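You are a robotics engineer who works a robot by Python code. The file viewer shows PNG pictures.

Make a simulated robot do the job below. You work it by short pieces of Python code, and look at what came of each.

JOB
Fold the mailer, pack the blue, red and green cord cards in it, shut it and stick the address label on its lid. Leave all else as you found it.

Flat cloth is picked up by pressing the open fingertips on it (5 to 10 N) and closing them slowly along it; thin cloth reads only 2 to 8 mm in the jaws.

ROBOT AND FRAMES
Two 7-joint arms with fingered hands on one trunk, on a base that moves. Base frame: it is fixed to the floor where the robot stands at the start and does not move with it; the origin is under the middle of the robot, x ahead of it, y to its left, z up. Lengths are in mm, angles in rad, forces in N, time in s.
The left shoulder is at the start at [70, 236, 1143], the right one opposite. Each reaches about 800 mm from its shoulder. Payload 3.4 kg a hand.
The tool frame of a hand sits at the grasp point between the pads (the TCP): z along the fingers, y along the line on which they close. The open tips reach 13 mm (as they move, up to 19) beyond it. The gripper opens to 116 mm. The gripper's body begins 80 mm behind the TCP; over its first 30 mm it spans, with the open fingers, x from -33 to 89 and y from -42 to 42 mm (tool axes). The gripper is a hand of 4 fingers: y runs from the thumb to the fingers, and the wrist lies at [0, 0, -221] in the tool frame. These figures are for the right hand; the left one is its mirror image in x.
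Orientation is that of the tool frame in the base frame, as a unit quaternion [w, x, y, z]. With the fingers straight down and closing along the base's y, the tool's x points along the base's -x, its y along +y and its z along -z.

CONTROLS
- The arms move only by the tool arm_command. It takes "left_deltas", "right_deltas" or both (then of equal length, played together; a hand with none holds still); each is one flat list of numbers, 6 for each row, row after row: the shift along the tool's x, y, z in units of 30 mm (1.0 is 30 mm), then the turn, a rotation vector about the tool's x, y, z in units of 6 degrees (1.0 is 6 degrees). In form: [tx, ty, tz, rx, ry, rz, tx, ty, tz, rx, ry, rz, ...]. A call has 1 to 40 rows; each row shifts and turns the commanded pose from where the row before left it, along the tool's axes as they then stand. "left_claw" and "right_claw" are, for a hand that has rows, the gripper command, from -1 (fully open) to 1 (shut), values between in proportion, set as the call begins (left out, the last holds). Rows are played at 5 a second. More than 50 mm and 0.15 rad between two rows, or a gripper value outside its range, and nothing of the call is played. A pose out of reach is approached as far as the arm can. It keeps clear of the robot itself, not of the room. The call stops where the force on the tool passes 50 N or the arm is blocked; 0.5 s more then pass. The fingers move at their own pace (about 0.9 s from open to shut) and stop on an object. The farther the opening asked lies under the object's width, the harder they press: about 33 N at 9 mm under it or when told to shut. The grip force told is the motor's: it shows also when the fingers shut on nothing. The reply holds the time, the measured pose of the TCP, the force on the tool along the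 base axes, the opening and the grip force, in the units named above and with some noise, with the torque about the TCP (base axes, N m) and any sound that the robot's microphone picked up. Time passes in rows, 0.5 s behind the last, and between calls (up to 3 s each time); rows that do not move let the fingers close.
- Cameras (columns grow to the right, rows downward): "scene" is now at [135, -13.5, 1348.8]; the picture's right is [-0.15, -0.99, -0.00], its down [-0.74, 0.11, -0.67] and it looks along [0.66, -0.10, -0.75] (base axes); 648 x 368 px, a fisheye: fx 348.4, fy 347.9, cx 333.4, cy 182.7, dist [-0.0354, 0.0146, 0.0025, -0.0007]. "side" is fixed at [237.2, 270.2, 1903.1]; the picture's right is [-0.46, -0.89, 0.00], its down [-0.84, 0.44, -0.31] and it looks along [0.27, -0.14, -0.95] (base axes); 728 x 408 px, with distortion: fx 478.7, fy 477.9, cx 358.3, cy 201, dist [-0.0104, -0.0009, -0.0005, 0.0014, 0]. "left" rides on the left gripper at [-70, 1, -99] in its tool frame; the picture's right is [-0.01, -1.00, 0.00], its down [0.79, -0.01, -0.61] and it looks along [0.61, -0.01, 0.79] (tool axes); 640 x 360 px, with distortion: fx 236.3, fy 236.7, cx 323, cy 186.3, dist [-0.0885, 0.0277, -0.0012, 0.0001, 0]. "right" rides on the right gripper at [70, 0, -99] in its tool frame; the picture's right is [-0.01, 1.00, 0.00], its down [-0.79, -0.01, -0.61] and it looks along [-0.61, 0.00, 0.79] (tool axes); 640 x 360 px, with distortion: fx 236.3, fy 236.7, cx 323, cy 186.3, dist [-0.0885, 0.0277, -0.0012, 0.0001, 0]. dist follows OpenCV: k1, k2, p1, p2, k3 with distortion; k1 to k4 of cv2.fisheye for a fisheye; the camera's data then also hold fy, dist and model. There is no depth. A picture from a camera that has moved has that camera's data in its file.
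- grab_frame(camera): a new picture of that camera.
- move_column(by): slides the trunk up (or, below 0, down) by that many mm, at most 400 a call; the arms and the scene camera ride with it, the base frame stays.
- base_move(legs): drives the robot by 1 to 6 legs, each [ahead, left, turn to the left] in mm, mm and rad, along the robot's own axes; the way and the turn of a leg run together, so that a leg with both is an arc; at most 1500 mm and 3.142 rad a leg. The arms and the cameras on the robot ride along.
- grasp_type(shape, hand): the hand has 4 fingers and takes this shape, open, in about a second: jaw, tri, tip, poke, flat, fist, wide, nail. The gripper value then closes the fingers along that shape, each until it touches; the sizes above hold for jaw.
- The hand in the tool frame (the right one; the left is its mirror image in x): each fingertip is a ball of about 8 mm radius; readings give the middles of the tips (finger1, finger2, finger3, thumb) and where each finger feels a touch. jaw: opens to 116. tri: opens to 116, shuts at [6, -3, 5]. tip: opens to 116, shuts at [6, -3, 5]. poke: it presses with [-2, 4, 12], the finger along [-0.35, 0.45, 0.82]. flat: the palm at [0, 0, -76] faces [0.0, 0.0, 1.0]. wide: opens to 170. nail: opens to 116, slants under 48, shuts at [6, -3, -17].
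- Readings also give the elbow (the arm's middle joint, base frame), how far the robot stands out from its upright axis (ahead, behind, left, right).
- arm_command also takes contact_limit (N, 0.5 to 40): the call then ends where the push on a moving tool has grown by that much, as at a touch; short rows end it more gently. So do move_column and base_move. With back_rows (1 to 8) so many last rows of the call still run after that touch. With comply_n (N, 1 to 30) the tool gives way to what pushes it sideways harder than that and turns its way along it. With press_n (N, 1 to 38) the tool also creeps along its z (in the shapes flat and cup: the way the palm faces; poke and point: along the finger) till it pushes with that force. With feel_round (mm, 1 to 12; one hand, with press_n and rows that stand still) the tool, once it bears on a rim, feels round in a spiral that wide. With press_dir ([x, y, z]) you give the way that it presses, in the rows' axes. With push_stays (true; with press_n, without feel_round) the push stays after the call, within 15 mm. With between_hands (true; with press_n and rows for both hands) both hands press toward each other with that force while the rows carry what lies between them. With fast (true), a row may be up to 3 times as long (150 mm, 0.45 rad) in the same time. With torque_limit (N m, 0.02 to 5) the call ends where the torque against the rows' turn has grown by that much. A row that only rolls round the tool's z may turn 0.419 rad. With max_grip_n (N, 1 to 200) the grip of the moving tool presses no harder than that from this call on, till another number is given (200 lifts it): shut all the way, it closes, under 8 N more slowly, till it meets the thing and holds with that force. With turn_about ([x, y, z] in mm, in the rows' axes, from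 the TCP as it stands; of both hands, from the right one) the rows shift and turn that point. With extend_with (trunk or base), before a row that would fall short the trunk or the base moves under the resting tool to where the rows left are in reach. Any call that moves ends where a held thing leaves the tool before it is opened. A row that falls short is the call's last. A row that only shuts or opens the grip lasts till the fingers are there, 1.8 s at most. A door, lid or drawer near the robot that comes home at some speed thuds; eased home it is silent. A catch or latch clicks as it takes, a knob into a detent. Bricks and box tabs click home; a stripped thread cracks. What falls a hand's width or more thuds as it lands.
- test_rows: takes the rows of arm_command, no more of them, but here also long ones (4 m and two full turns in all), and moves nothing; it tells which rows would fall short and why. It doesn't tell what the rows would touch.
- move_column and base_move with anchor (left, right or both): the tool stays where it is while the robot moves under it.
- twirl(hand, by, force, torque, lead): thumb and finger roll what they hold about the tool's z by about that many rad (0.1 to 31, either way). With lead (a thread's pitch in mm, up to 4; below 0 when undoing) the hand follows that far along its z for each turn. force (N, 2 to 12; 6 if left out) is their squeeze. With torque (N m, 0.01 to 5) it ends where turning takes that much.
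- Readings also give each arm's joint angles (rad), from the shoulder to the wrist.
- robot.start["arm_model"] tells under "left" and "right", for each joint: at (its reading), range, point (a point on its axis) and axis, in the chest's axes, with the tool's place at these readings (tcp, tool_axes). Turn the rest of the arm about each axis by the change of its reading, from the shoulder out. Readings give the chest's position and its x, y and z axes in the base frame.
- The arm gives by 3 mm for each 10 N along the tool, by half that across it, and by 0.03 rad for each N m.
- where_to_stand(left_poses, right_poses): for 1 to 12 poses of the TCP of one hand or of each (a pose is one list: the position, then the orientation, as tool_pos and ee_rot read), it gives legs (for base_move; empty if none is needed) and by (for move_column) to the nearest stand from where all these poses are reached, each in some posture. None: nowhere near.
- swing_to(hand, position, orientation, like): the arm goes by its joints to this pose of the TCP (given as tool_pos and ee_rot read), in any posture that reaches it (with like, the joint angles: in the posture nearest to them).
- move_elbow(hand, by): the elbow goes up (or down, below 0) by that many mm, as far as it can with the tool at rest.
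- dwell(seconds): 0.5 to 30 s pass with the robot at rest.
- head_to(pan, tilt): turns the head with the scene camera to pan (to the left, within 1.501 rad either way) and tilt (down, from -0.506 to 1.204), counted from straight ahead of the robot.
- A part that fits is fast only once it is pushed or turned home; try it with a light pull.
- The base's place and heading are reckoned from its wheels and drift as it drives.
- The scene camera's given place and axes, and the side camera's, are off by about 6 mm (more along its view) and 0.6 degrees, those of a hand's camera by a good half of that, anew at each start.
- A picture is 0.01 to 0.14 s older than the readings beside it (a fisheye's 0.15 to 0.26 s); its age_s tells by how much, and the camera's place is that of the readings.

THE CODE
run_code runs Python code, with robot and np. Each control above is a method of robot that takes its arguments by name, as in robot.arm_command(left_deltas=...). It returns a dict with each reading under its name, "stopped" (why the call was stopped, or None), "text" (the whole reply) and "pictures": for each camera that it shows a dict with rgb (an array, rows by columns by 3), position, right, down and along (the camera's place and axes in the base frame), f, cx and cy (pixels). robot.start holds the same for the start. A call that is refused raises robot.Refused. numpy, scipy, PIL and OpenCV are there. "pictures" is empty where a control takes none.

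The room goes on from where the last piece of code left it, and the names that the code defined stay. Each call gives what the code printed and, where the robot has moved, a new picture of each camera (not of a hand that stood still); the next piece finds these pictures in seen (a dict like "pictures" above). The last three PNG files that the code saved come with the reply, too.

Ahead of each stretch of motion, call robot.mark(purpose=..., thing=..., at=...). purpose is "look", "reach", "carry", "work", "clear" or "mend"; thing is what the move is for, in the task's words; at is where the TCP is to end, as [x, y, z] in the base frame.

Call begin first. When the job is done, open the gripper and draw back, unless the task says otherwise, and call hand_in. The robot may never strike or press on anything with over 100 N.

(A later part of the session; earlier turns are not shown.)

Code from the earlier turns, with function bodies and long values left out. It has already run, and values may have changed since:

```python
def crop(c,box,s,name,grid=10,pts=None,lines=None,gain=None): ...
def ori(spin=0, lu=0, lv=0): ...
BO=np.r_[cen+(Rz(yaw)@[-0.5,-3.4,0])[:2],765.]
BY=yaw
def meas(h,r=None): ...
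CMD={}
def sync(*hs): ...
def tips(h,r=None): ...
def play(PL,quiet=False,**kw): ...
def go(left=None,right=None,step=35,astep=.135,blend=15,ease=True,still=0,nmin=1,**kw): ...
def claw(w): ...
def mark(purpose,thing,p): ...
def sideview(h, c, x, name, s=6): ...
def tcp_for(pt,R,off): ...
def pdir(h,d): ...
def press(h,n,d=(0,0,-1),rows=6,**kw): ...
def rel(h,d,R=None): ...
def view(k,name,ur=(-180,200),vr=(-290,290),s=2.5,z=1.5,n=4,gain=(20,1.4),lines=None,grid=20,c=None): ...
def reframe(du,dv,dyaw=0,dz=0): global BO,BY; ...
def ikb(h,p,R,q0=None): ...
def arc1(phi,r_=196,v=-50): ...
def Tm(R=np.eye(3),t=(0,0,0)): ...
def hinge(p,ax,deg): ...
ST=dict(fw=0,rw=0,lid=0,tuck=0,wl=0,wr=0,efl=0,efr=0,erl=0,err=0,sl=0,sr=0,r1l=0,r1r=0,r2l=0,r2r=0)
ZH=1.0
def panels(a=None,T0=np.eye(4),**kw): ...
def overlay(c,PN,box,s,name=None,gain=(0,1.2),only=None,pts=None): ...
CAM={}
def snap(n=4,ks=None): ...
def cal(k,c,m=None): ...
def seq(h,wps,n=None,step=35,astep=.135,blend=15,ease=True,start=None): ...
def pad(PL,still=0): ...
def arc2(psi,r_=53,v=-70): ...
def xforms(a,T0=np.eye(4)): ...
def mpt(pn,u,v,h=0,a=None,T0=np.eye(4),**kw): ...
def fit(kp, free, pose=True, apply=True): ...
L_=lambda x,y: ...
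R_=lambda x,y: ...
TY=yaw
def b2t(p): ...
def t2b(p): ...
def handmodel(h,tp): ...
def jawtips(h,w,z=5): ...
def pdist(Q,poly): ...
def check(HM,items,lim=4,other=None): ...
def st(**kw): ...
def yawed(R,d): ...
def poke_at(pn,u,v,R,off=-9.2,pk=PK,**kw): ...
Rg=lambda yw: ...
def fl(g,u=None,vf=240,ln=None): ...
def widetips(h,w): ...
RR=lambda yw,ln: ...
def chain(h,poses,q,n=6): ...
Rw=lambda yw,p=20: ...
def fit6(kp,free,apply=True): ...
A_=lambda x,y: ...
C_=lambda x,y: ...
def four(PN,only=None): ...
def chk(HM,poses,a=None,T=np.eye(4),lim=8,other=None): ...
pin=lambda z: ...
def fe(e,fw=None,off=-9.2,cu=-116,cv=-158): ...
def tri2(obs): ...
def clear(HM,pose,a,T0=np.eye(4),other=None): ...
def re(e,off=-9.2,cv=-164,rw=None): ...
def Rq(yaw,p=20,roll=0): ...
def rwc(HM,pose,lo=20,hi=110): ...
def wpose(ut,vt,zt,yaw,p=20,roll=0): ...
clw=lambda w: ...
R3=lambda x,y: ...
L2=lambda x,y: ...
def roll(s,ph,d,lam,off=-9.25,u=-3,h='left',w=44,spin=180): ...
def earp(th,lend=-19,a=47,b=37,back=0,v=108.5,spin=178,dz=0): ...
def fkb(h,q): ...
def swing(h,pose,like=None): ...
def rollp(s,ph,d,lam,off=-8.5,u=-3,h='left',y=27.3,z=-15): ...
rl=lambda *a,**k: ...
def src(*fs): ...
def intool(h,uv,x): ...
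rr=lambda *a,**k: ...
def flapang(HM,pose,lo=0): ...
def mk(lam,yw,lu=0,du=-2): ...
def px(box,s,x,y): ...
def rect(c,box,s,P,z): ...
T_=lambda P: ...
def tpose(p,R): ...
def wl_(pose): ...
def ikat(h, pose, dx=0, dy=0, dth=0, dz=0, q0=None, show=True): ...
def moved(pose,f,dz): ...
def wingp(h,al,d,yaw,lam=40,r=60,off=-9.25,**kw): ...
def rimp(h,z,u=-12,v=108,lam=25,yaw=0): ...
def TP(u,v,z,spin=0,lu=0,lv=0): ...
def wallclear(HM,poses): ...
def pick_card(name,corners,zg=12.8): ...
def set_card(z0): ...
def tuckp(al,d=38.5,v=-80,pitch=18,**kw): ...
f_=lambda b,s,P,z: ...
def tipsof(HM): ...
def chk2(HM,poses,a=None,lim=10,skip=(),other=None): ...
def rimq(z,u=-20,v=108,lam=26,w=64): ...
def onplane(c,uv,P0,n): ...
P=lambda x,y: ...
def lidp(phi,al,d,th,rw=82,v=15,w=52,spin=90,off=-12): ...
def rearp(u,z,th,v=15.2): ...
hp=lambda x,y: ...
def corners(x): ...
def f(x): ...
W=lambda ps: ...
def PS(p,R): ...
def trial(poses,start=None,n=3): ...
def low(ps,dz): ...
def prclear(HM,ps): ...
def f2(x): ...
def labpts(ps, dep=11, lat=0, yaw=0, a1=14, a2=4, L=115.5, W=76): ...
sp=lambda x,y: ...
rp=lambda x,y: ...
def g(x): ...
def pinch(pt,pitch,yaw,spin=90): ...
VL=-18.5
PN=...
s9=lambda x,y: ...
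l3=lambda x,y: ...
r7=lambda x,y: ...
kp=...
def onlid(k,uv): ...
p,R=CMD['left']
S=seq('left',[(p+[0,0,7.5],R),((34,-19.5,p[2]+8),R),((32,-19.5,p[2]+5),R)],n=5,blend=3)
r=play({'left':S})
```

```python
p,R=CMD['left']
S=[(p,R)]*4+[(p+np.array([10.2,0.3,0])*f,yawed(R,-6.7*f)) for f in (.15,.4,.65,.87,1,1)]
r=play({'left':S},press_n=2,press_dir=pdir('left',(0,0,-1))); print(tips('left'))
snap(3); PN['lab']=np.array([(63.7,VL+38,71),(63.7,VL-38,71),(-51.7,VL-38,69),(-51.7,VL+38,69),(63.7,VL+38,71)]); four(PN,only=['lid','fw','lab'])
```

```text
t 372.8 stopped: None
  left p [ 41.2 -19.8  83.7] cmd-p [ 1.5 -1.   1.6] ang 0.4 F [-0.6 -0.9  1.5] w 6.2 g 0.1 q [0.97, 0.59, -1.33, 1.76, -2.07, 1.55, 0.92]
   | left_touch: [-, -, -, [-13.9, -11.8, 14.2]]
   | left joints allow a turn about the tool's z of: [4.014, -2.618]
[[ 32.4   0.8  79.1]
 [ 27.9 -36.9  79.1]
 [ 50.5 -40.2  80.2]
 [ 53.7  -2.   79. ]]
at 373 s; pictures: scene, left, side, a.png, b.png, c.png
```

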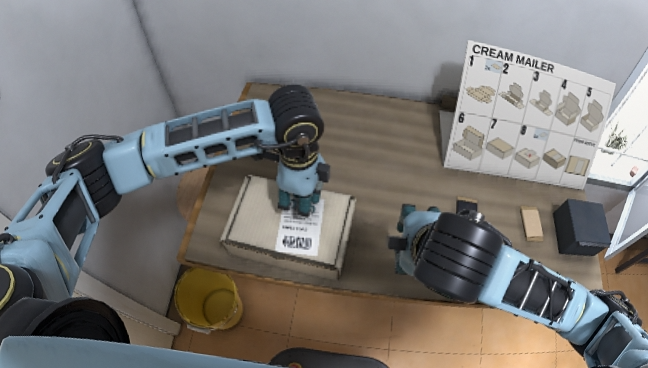

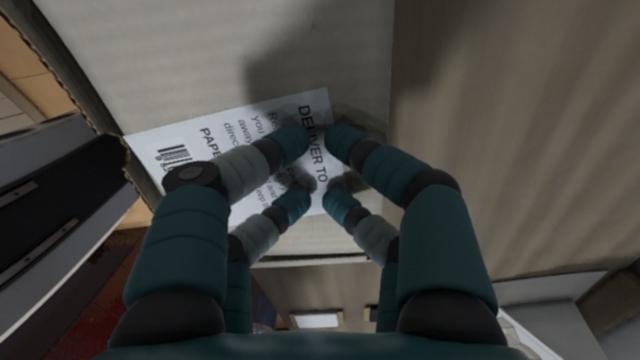

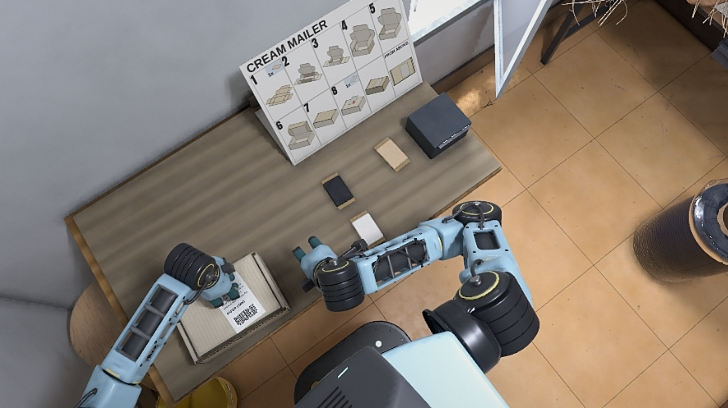

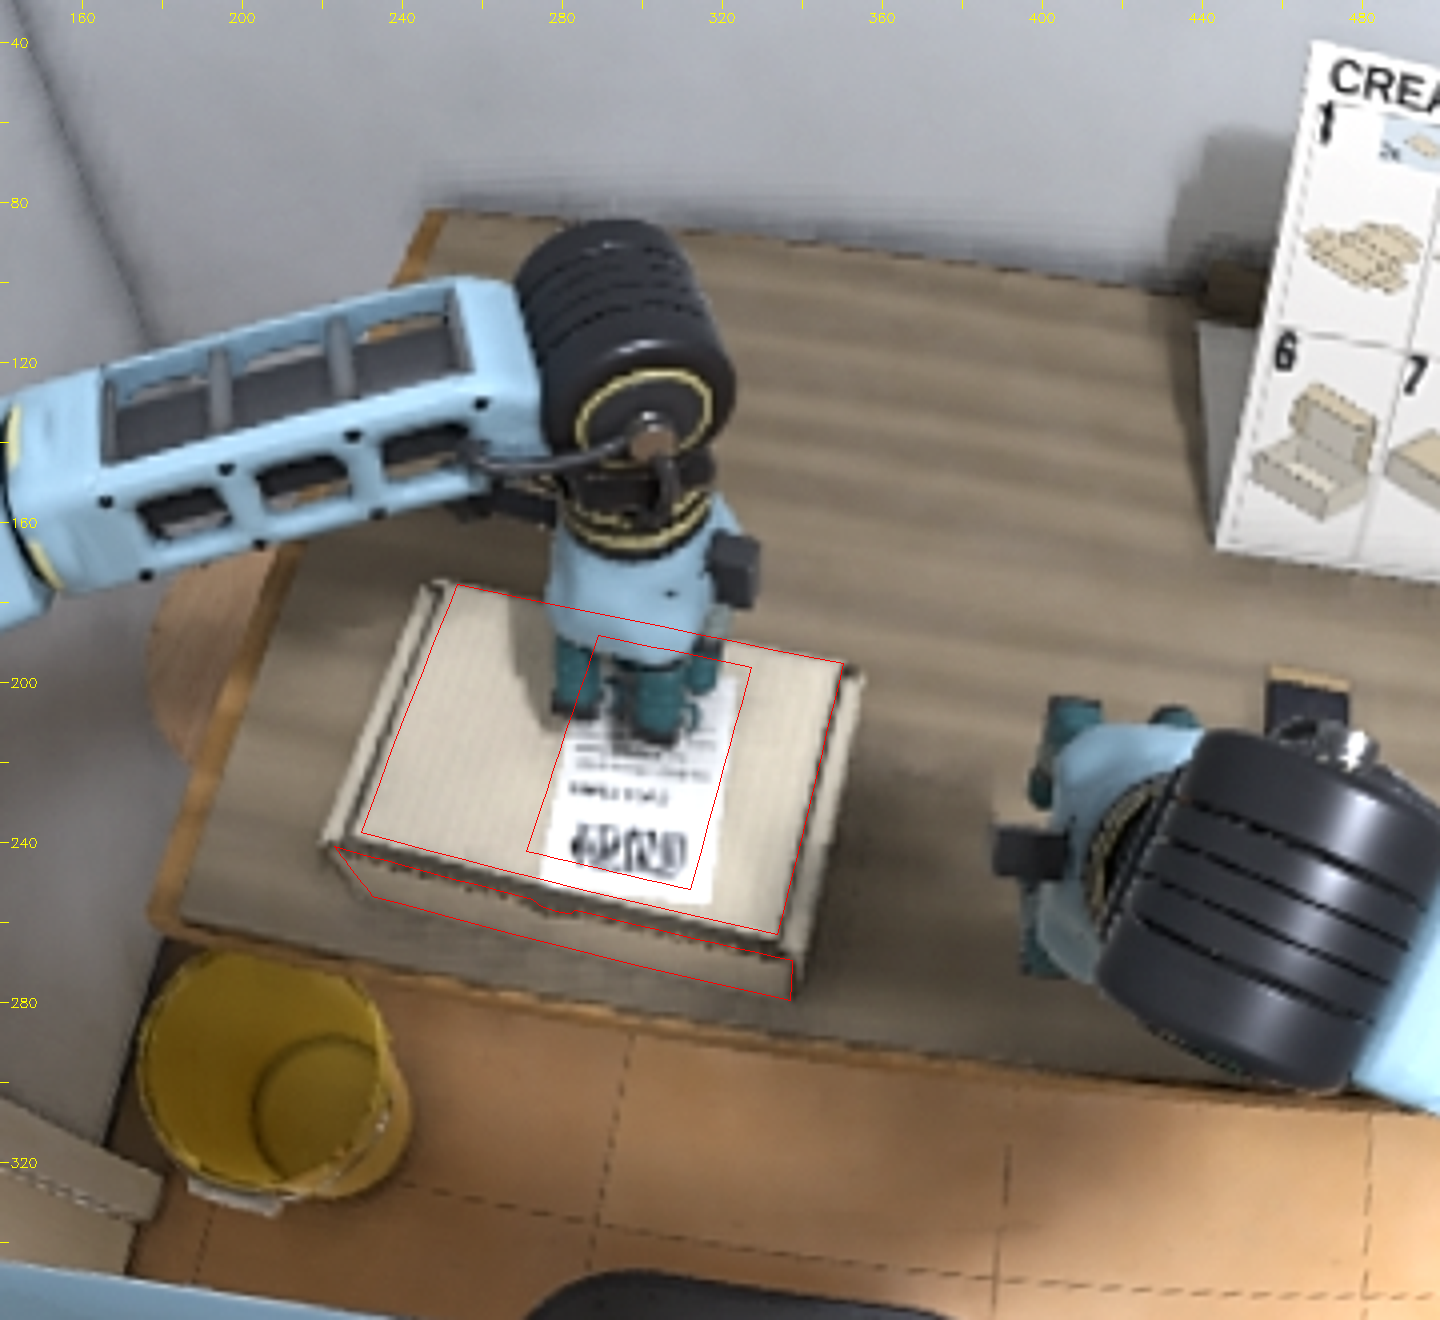

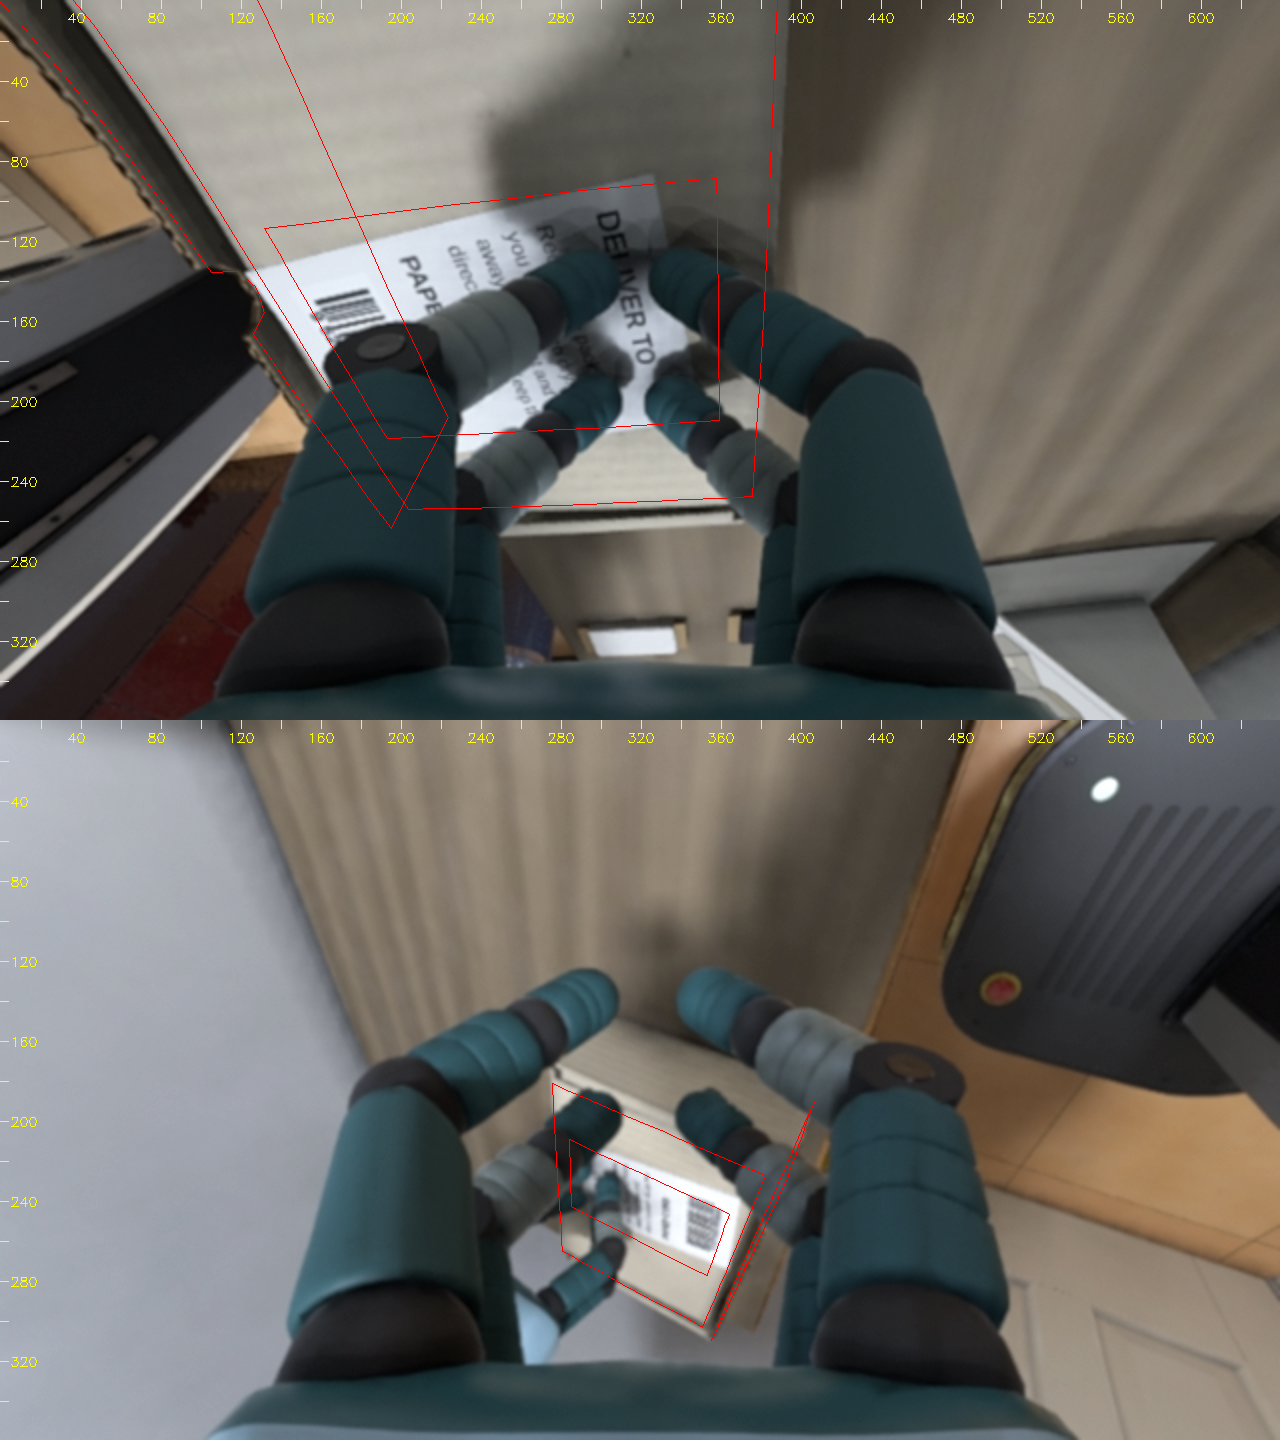

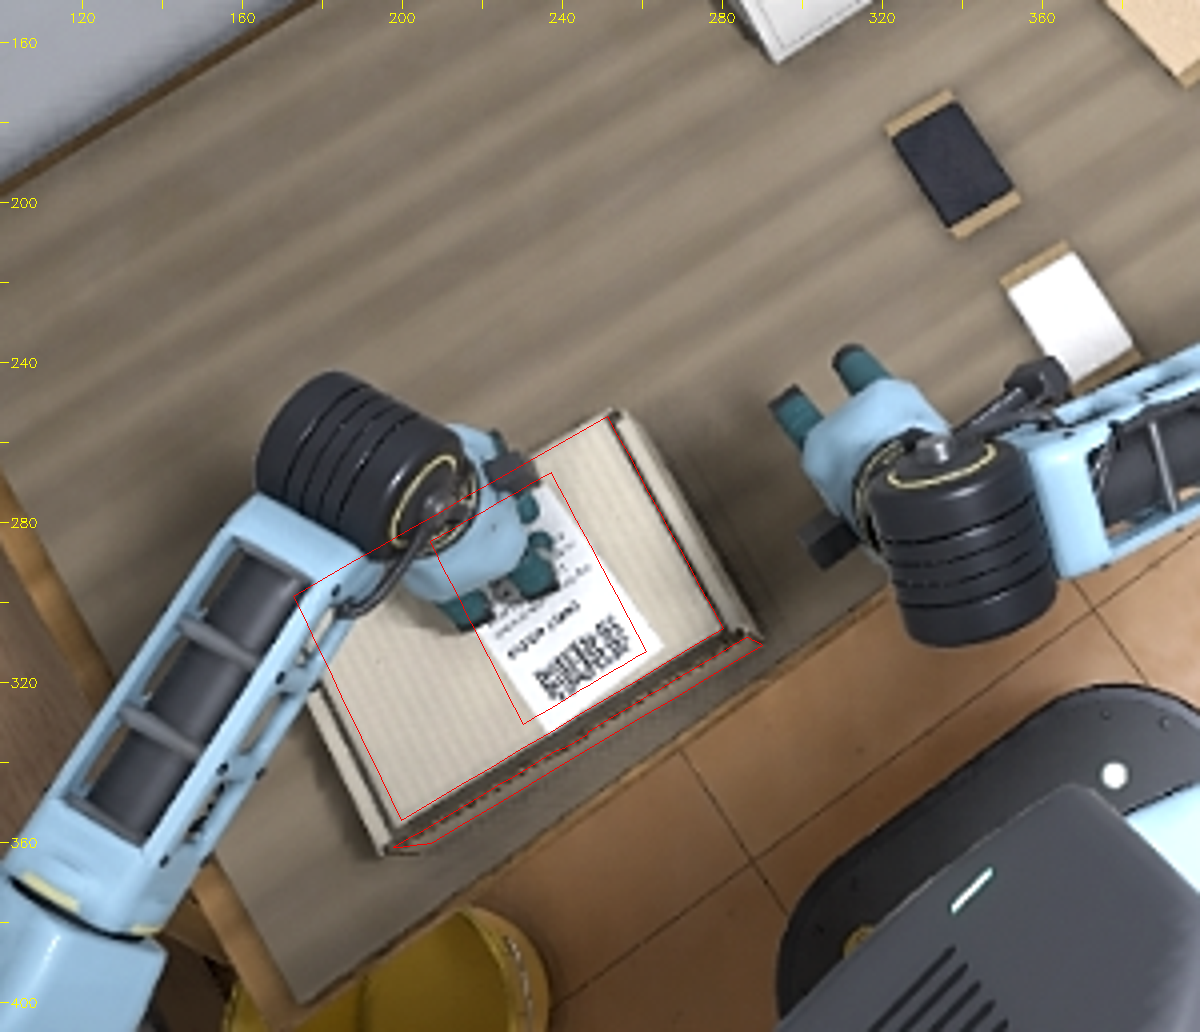

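```python
Rp=yawed(ori(90,-1.2,0),6.7)
def dab(u,v,zc,sunk):
    sync('left'); p,R=CMD['left']; p=p-[0,0,sunk]; CMD['left']=(p,R)
    top=max(p[2]+sunk,zc)+6
    S=seq('left',[((p[0],p[1],top),R),((u,v,top),Rp),((u,v,zc+1.5),Rp)],n=4,blend=4,ease=False)
    r=play({'left':S},quiet=True)
    r=play({'left':[CMD['left']]*7},press_n=14,press_dir=pdir('left',(0,0,-1))); print(tips('left'))
    return r
mark('work','address label: press it down on the lid',(-42.6,-27.5,82))
r=dab(33.7,-18.7,83.4,0.5)
r=dab(-4.6,-23.1,82.7,4)
r=dab(-42.6,-27.5,82,4)
snap(3); four(PN,only=['lid','fw'])
```

```text
t 376.2 stopped: None
  left p [ 34.5 -18.5  82.6] cmd-p [-0.8 -0.2  2.3] ang 0.5 F [-0.3  1.7 12.7] w 6.9 g 0.1 q [0.94, 0.61, -1.31, 1.81, -2.12, 1.56, 1.17]
   | left_mean force: [-0.94, 1.56, 12.49]
   | left_touch: [-, [18.8, 11.8, 14.0], [18.8, -11.4, 13.7], [-16.9, -11.8, 13.6]]
   | right_mean force: [-0.06, 0.18, 0.22]
   | left joints allow a turn about the tool's z of: [4.189, -2.269]
[[ 21.2  -1.3  77.6]
 [ 25.5 -38.1  77.6]
 [ 48.4 -36.5  77.6]
 [ 42.8   1.7  78.2]]
t 379.5 stopped: None
  left p [ -2.8 -23.5  79.3] cmd-p [-1.8  0.4  4.9] ang 0.5 F [ 2.1  1.8 14.2] w 6.9 g 4.0 q [0.89, 0.66, -1.33, 1.95, -2.16, 1.58, 1.26]
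   | left_mean force: [1.62, 1.52, 11.52]
   | left_touch: [-, -, -, [-17.4, -6.7, 10.0]]
   | right_mean force: [-0.18, -0.12, -0.01]
   | left joints allow a turn about the tool's z of: [4.363, -2.269]
[[-10.1  -5.2  75.4]
 [ -6.4 -42.9  76.7]
 [  6.1 -42.2  77.7]
 [  2.9  -3.7  76.3]]
t 382.3 stopped: None
  left p [ -5.5 -24.7  80.9] cmd-p [ 0.5 -0.   3.6] ang 0.4 F [-0.7  2.2 13. ] w 6.1 g 0.1 q [0.89, 0.66, -1.33, 1.96, -2.16, 1.58, 1.27]
   | left_mean force: [-0.26, 1.61, 11.82]
   | left_touch: [-, [19.4, 11.2, 14.4], [20.0, -11.1, 14.5], [-16.4, -12.4, 14.4]]
   | right_mean force: [-0.25, 0.04, 0.11]
   | left joints allow a turn about the tool's z of: [4.363, -2.269]
[[-17.7  -6.6  76.7]
 [-14.4 -45.4  75.4]
 [  8.2 -42.5  76.7]
 [  3.5  -4.   76.2]]
at 382 s; pictures: scene, left, side, a.png, b.png, c.png
```

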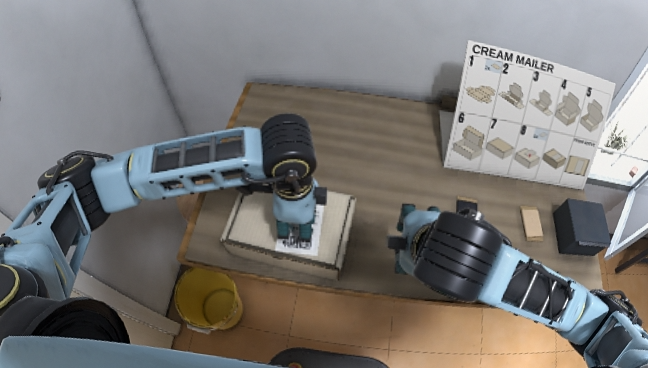

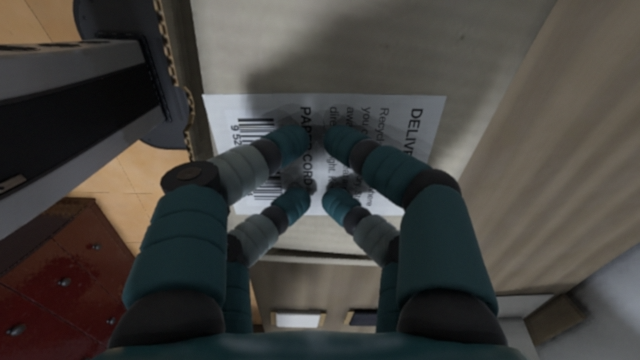

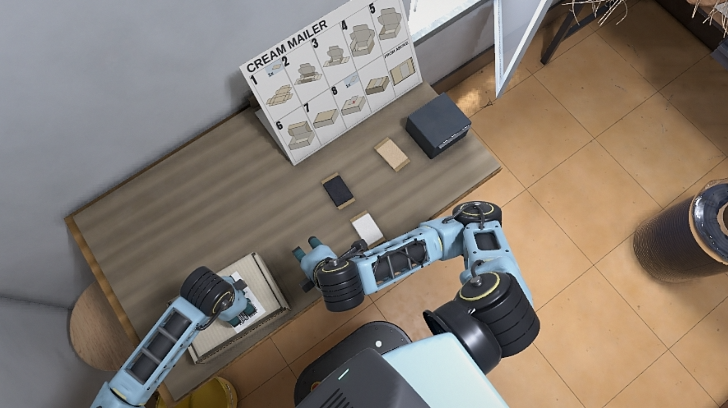

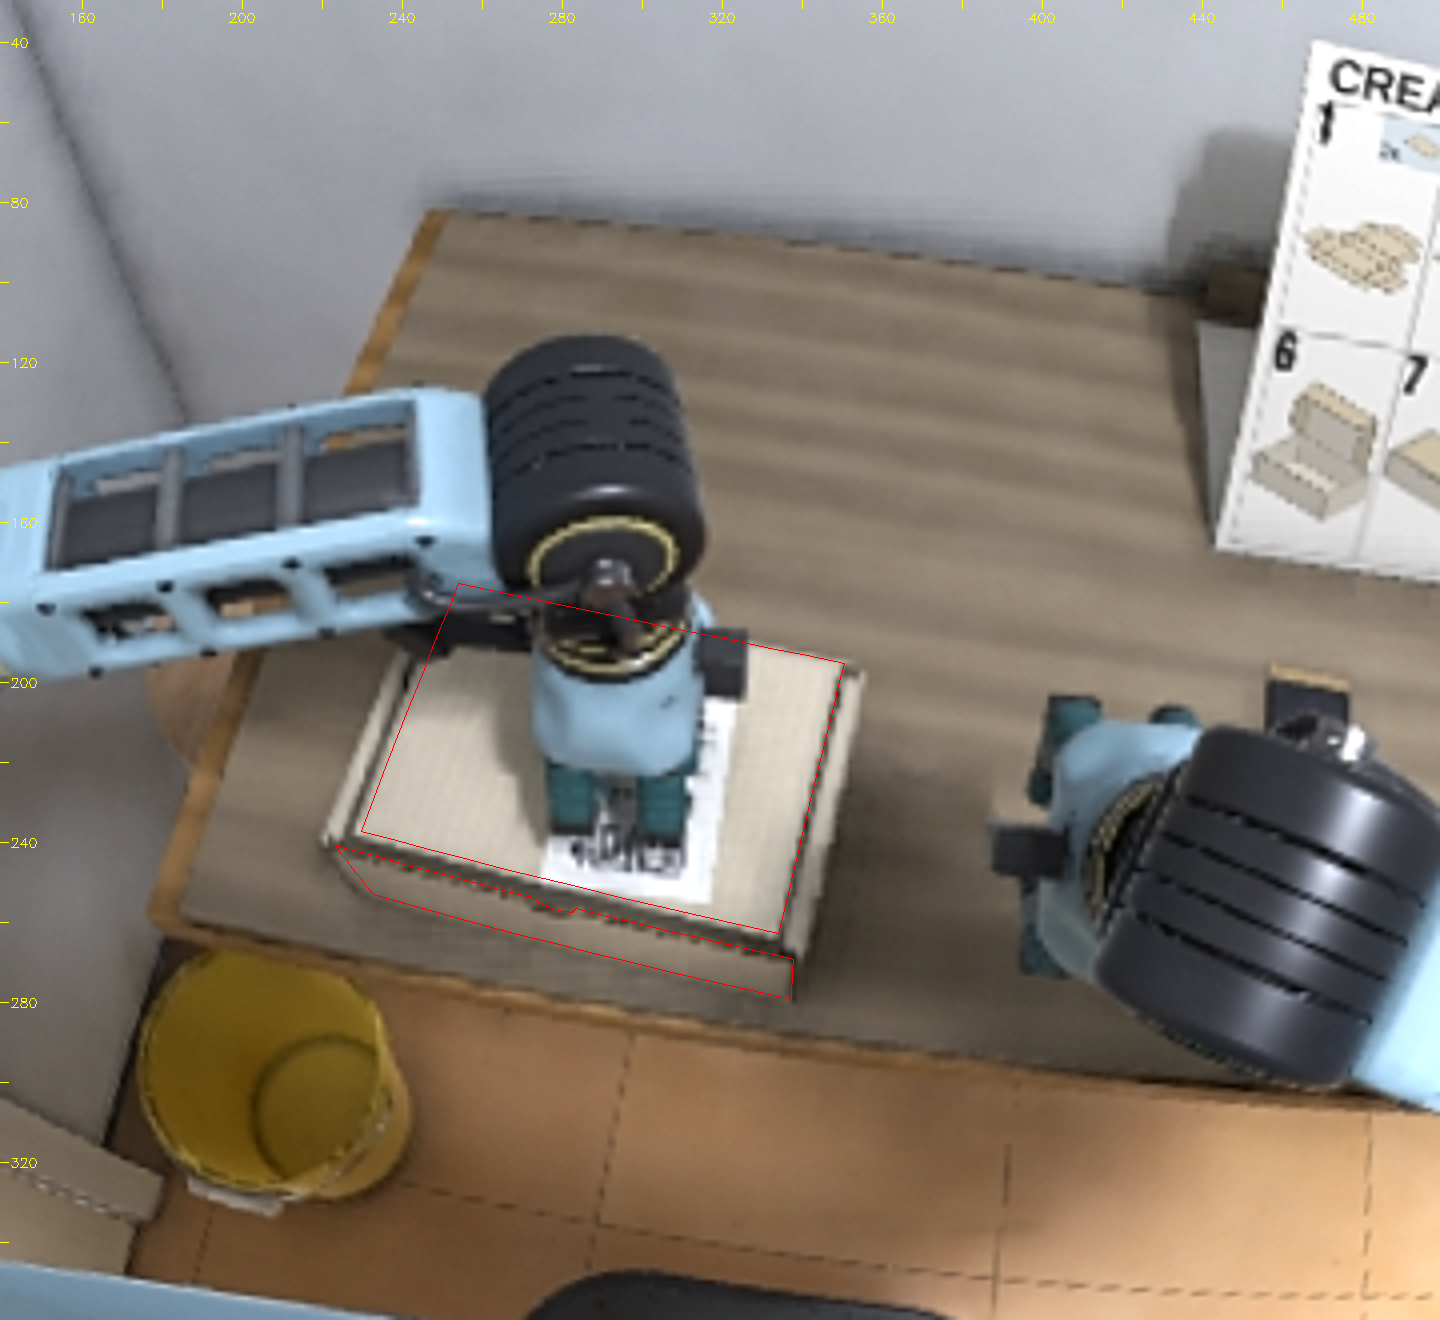

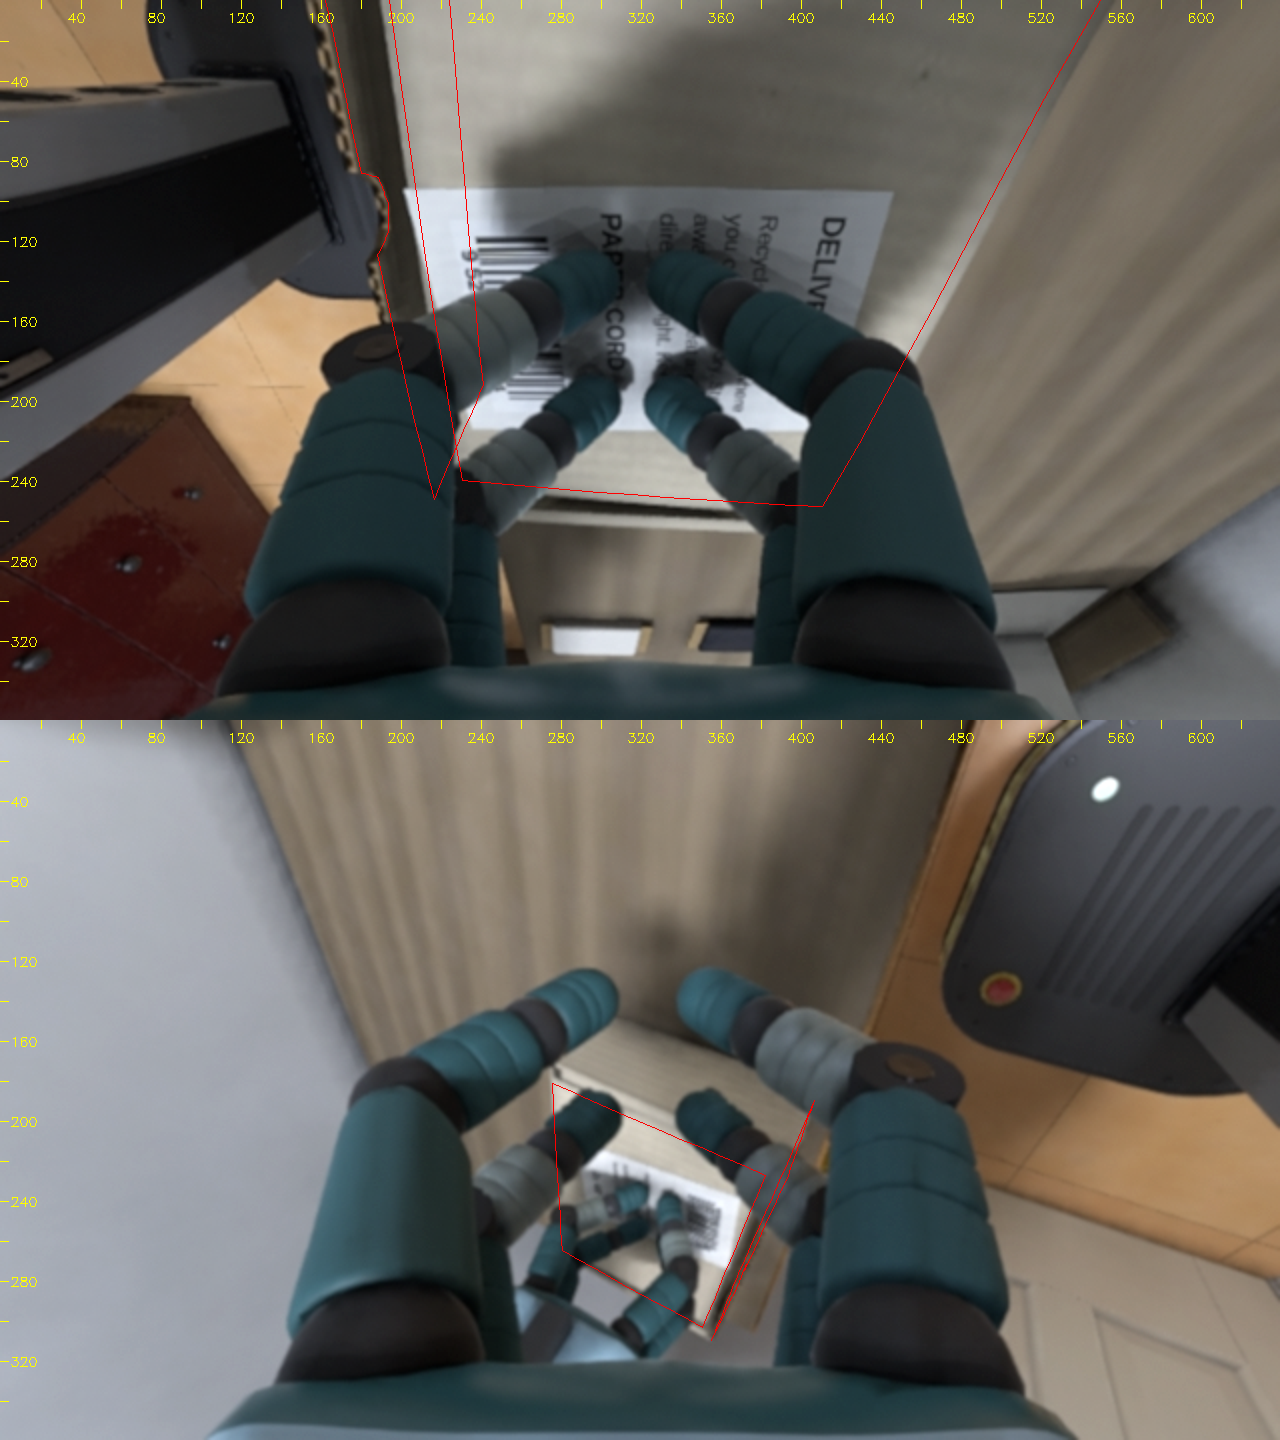

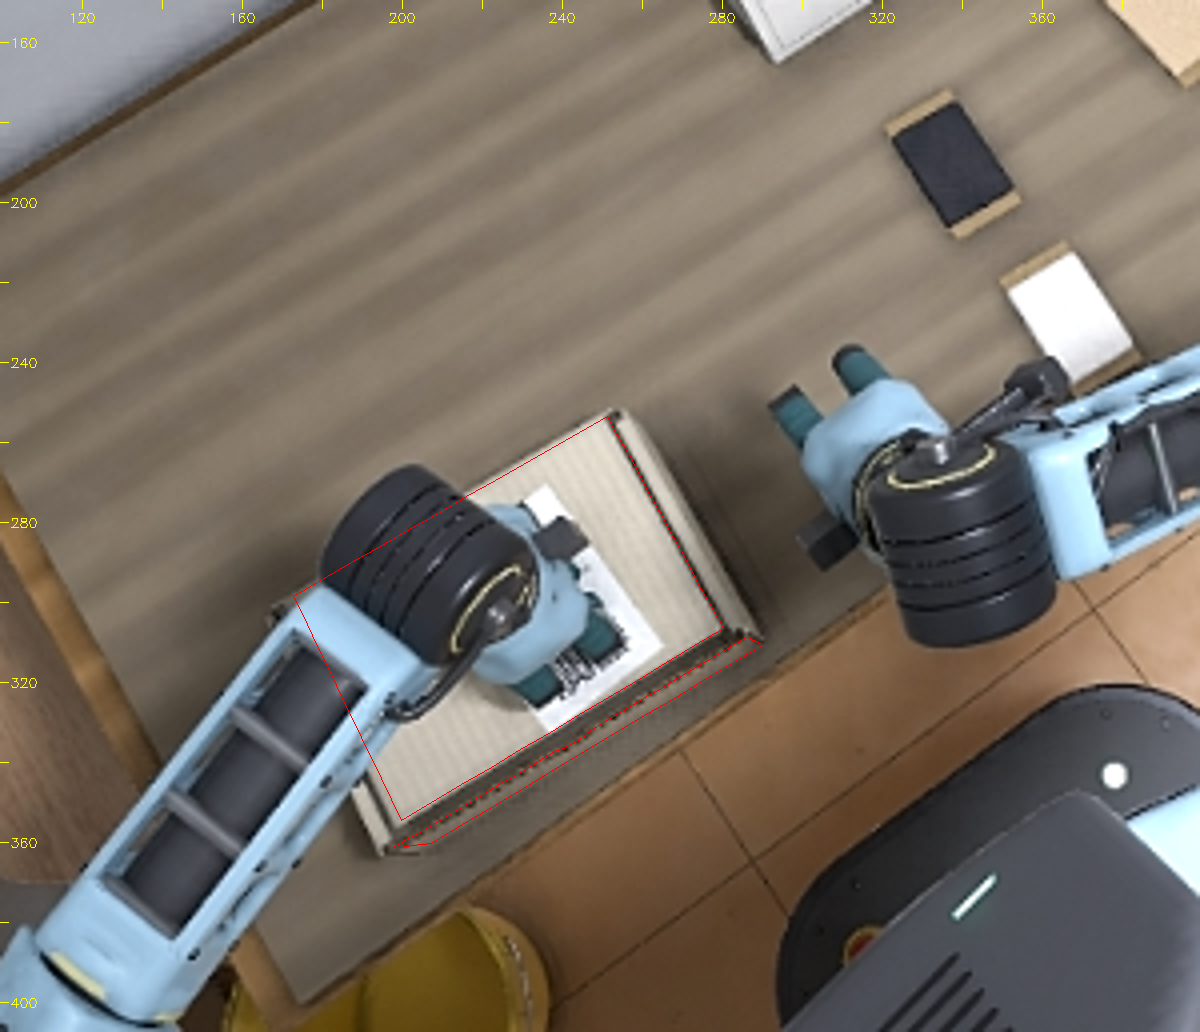

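```python
sync('left'); p,R=CMD['left']; CMD['left']=(p-[0,0,4],R)
S=seq('left',[((p[0],p[1],88),R),((-42,-27.5,87.5),Rp),((-42,-27.5,83),Rp)],n=4,blend=4,ease=False)
r=play({'left':S})
if not r['stopped'] and abs(meas('left')[0][0]+42)<5:
    r=play({'left':[CMD['left']]*7},press_n=13,press_dir=pdir('left',(0,0,-1))); print(tips('left'))
snap(3); four(PN,only=['fw'])
```

```text
t 384.2 stopped: None
  left p [-42.2 -26.5  82.4] cmd-p [ 0.2 -1.   0.6] ang 0.3 F [-0.  -0.3 -0.2] w 6.4 g 0.1 q [0.85, 0.71, -1.35, 2.1, -2.18, 1.6, 1.35]
   | left joints allow a turn about the tool's z of: [4.538, -2.094]
t 385.7 stopped: None
  left p [-41.1 -27.5  79.9] cmd-p [-0.9  0.   3.1] ang 0.1 F [ 0.5  1.1 13.6] w 6.0 g 0.0 q [0.85, 0.71, -1.35, 2.09, -2.19, 1.6, 1.35]
   | left_mean force: [0.72, 1.58, 11.1]
   | left_touch: [-, [20.0, 11.8, 13.6], [20.6, -12.0, 13.8], [-15.8, -11.2, 14.2]]
   | right_mean force: [-0.21, -0.05, -0.25]
   | left joints allow a turn about the tool's z of: [4.538, -2.269]
[[-54.1 -10.4  75.1]
 [-50.1 -48.2  74.5]
 [-28.4 -44.9  76.1]
 [-33.2  -7.6  75.7]]
at 386 s; pictures: scene, left, side, a.png, b.png, c.png
```

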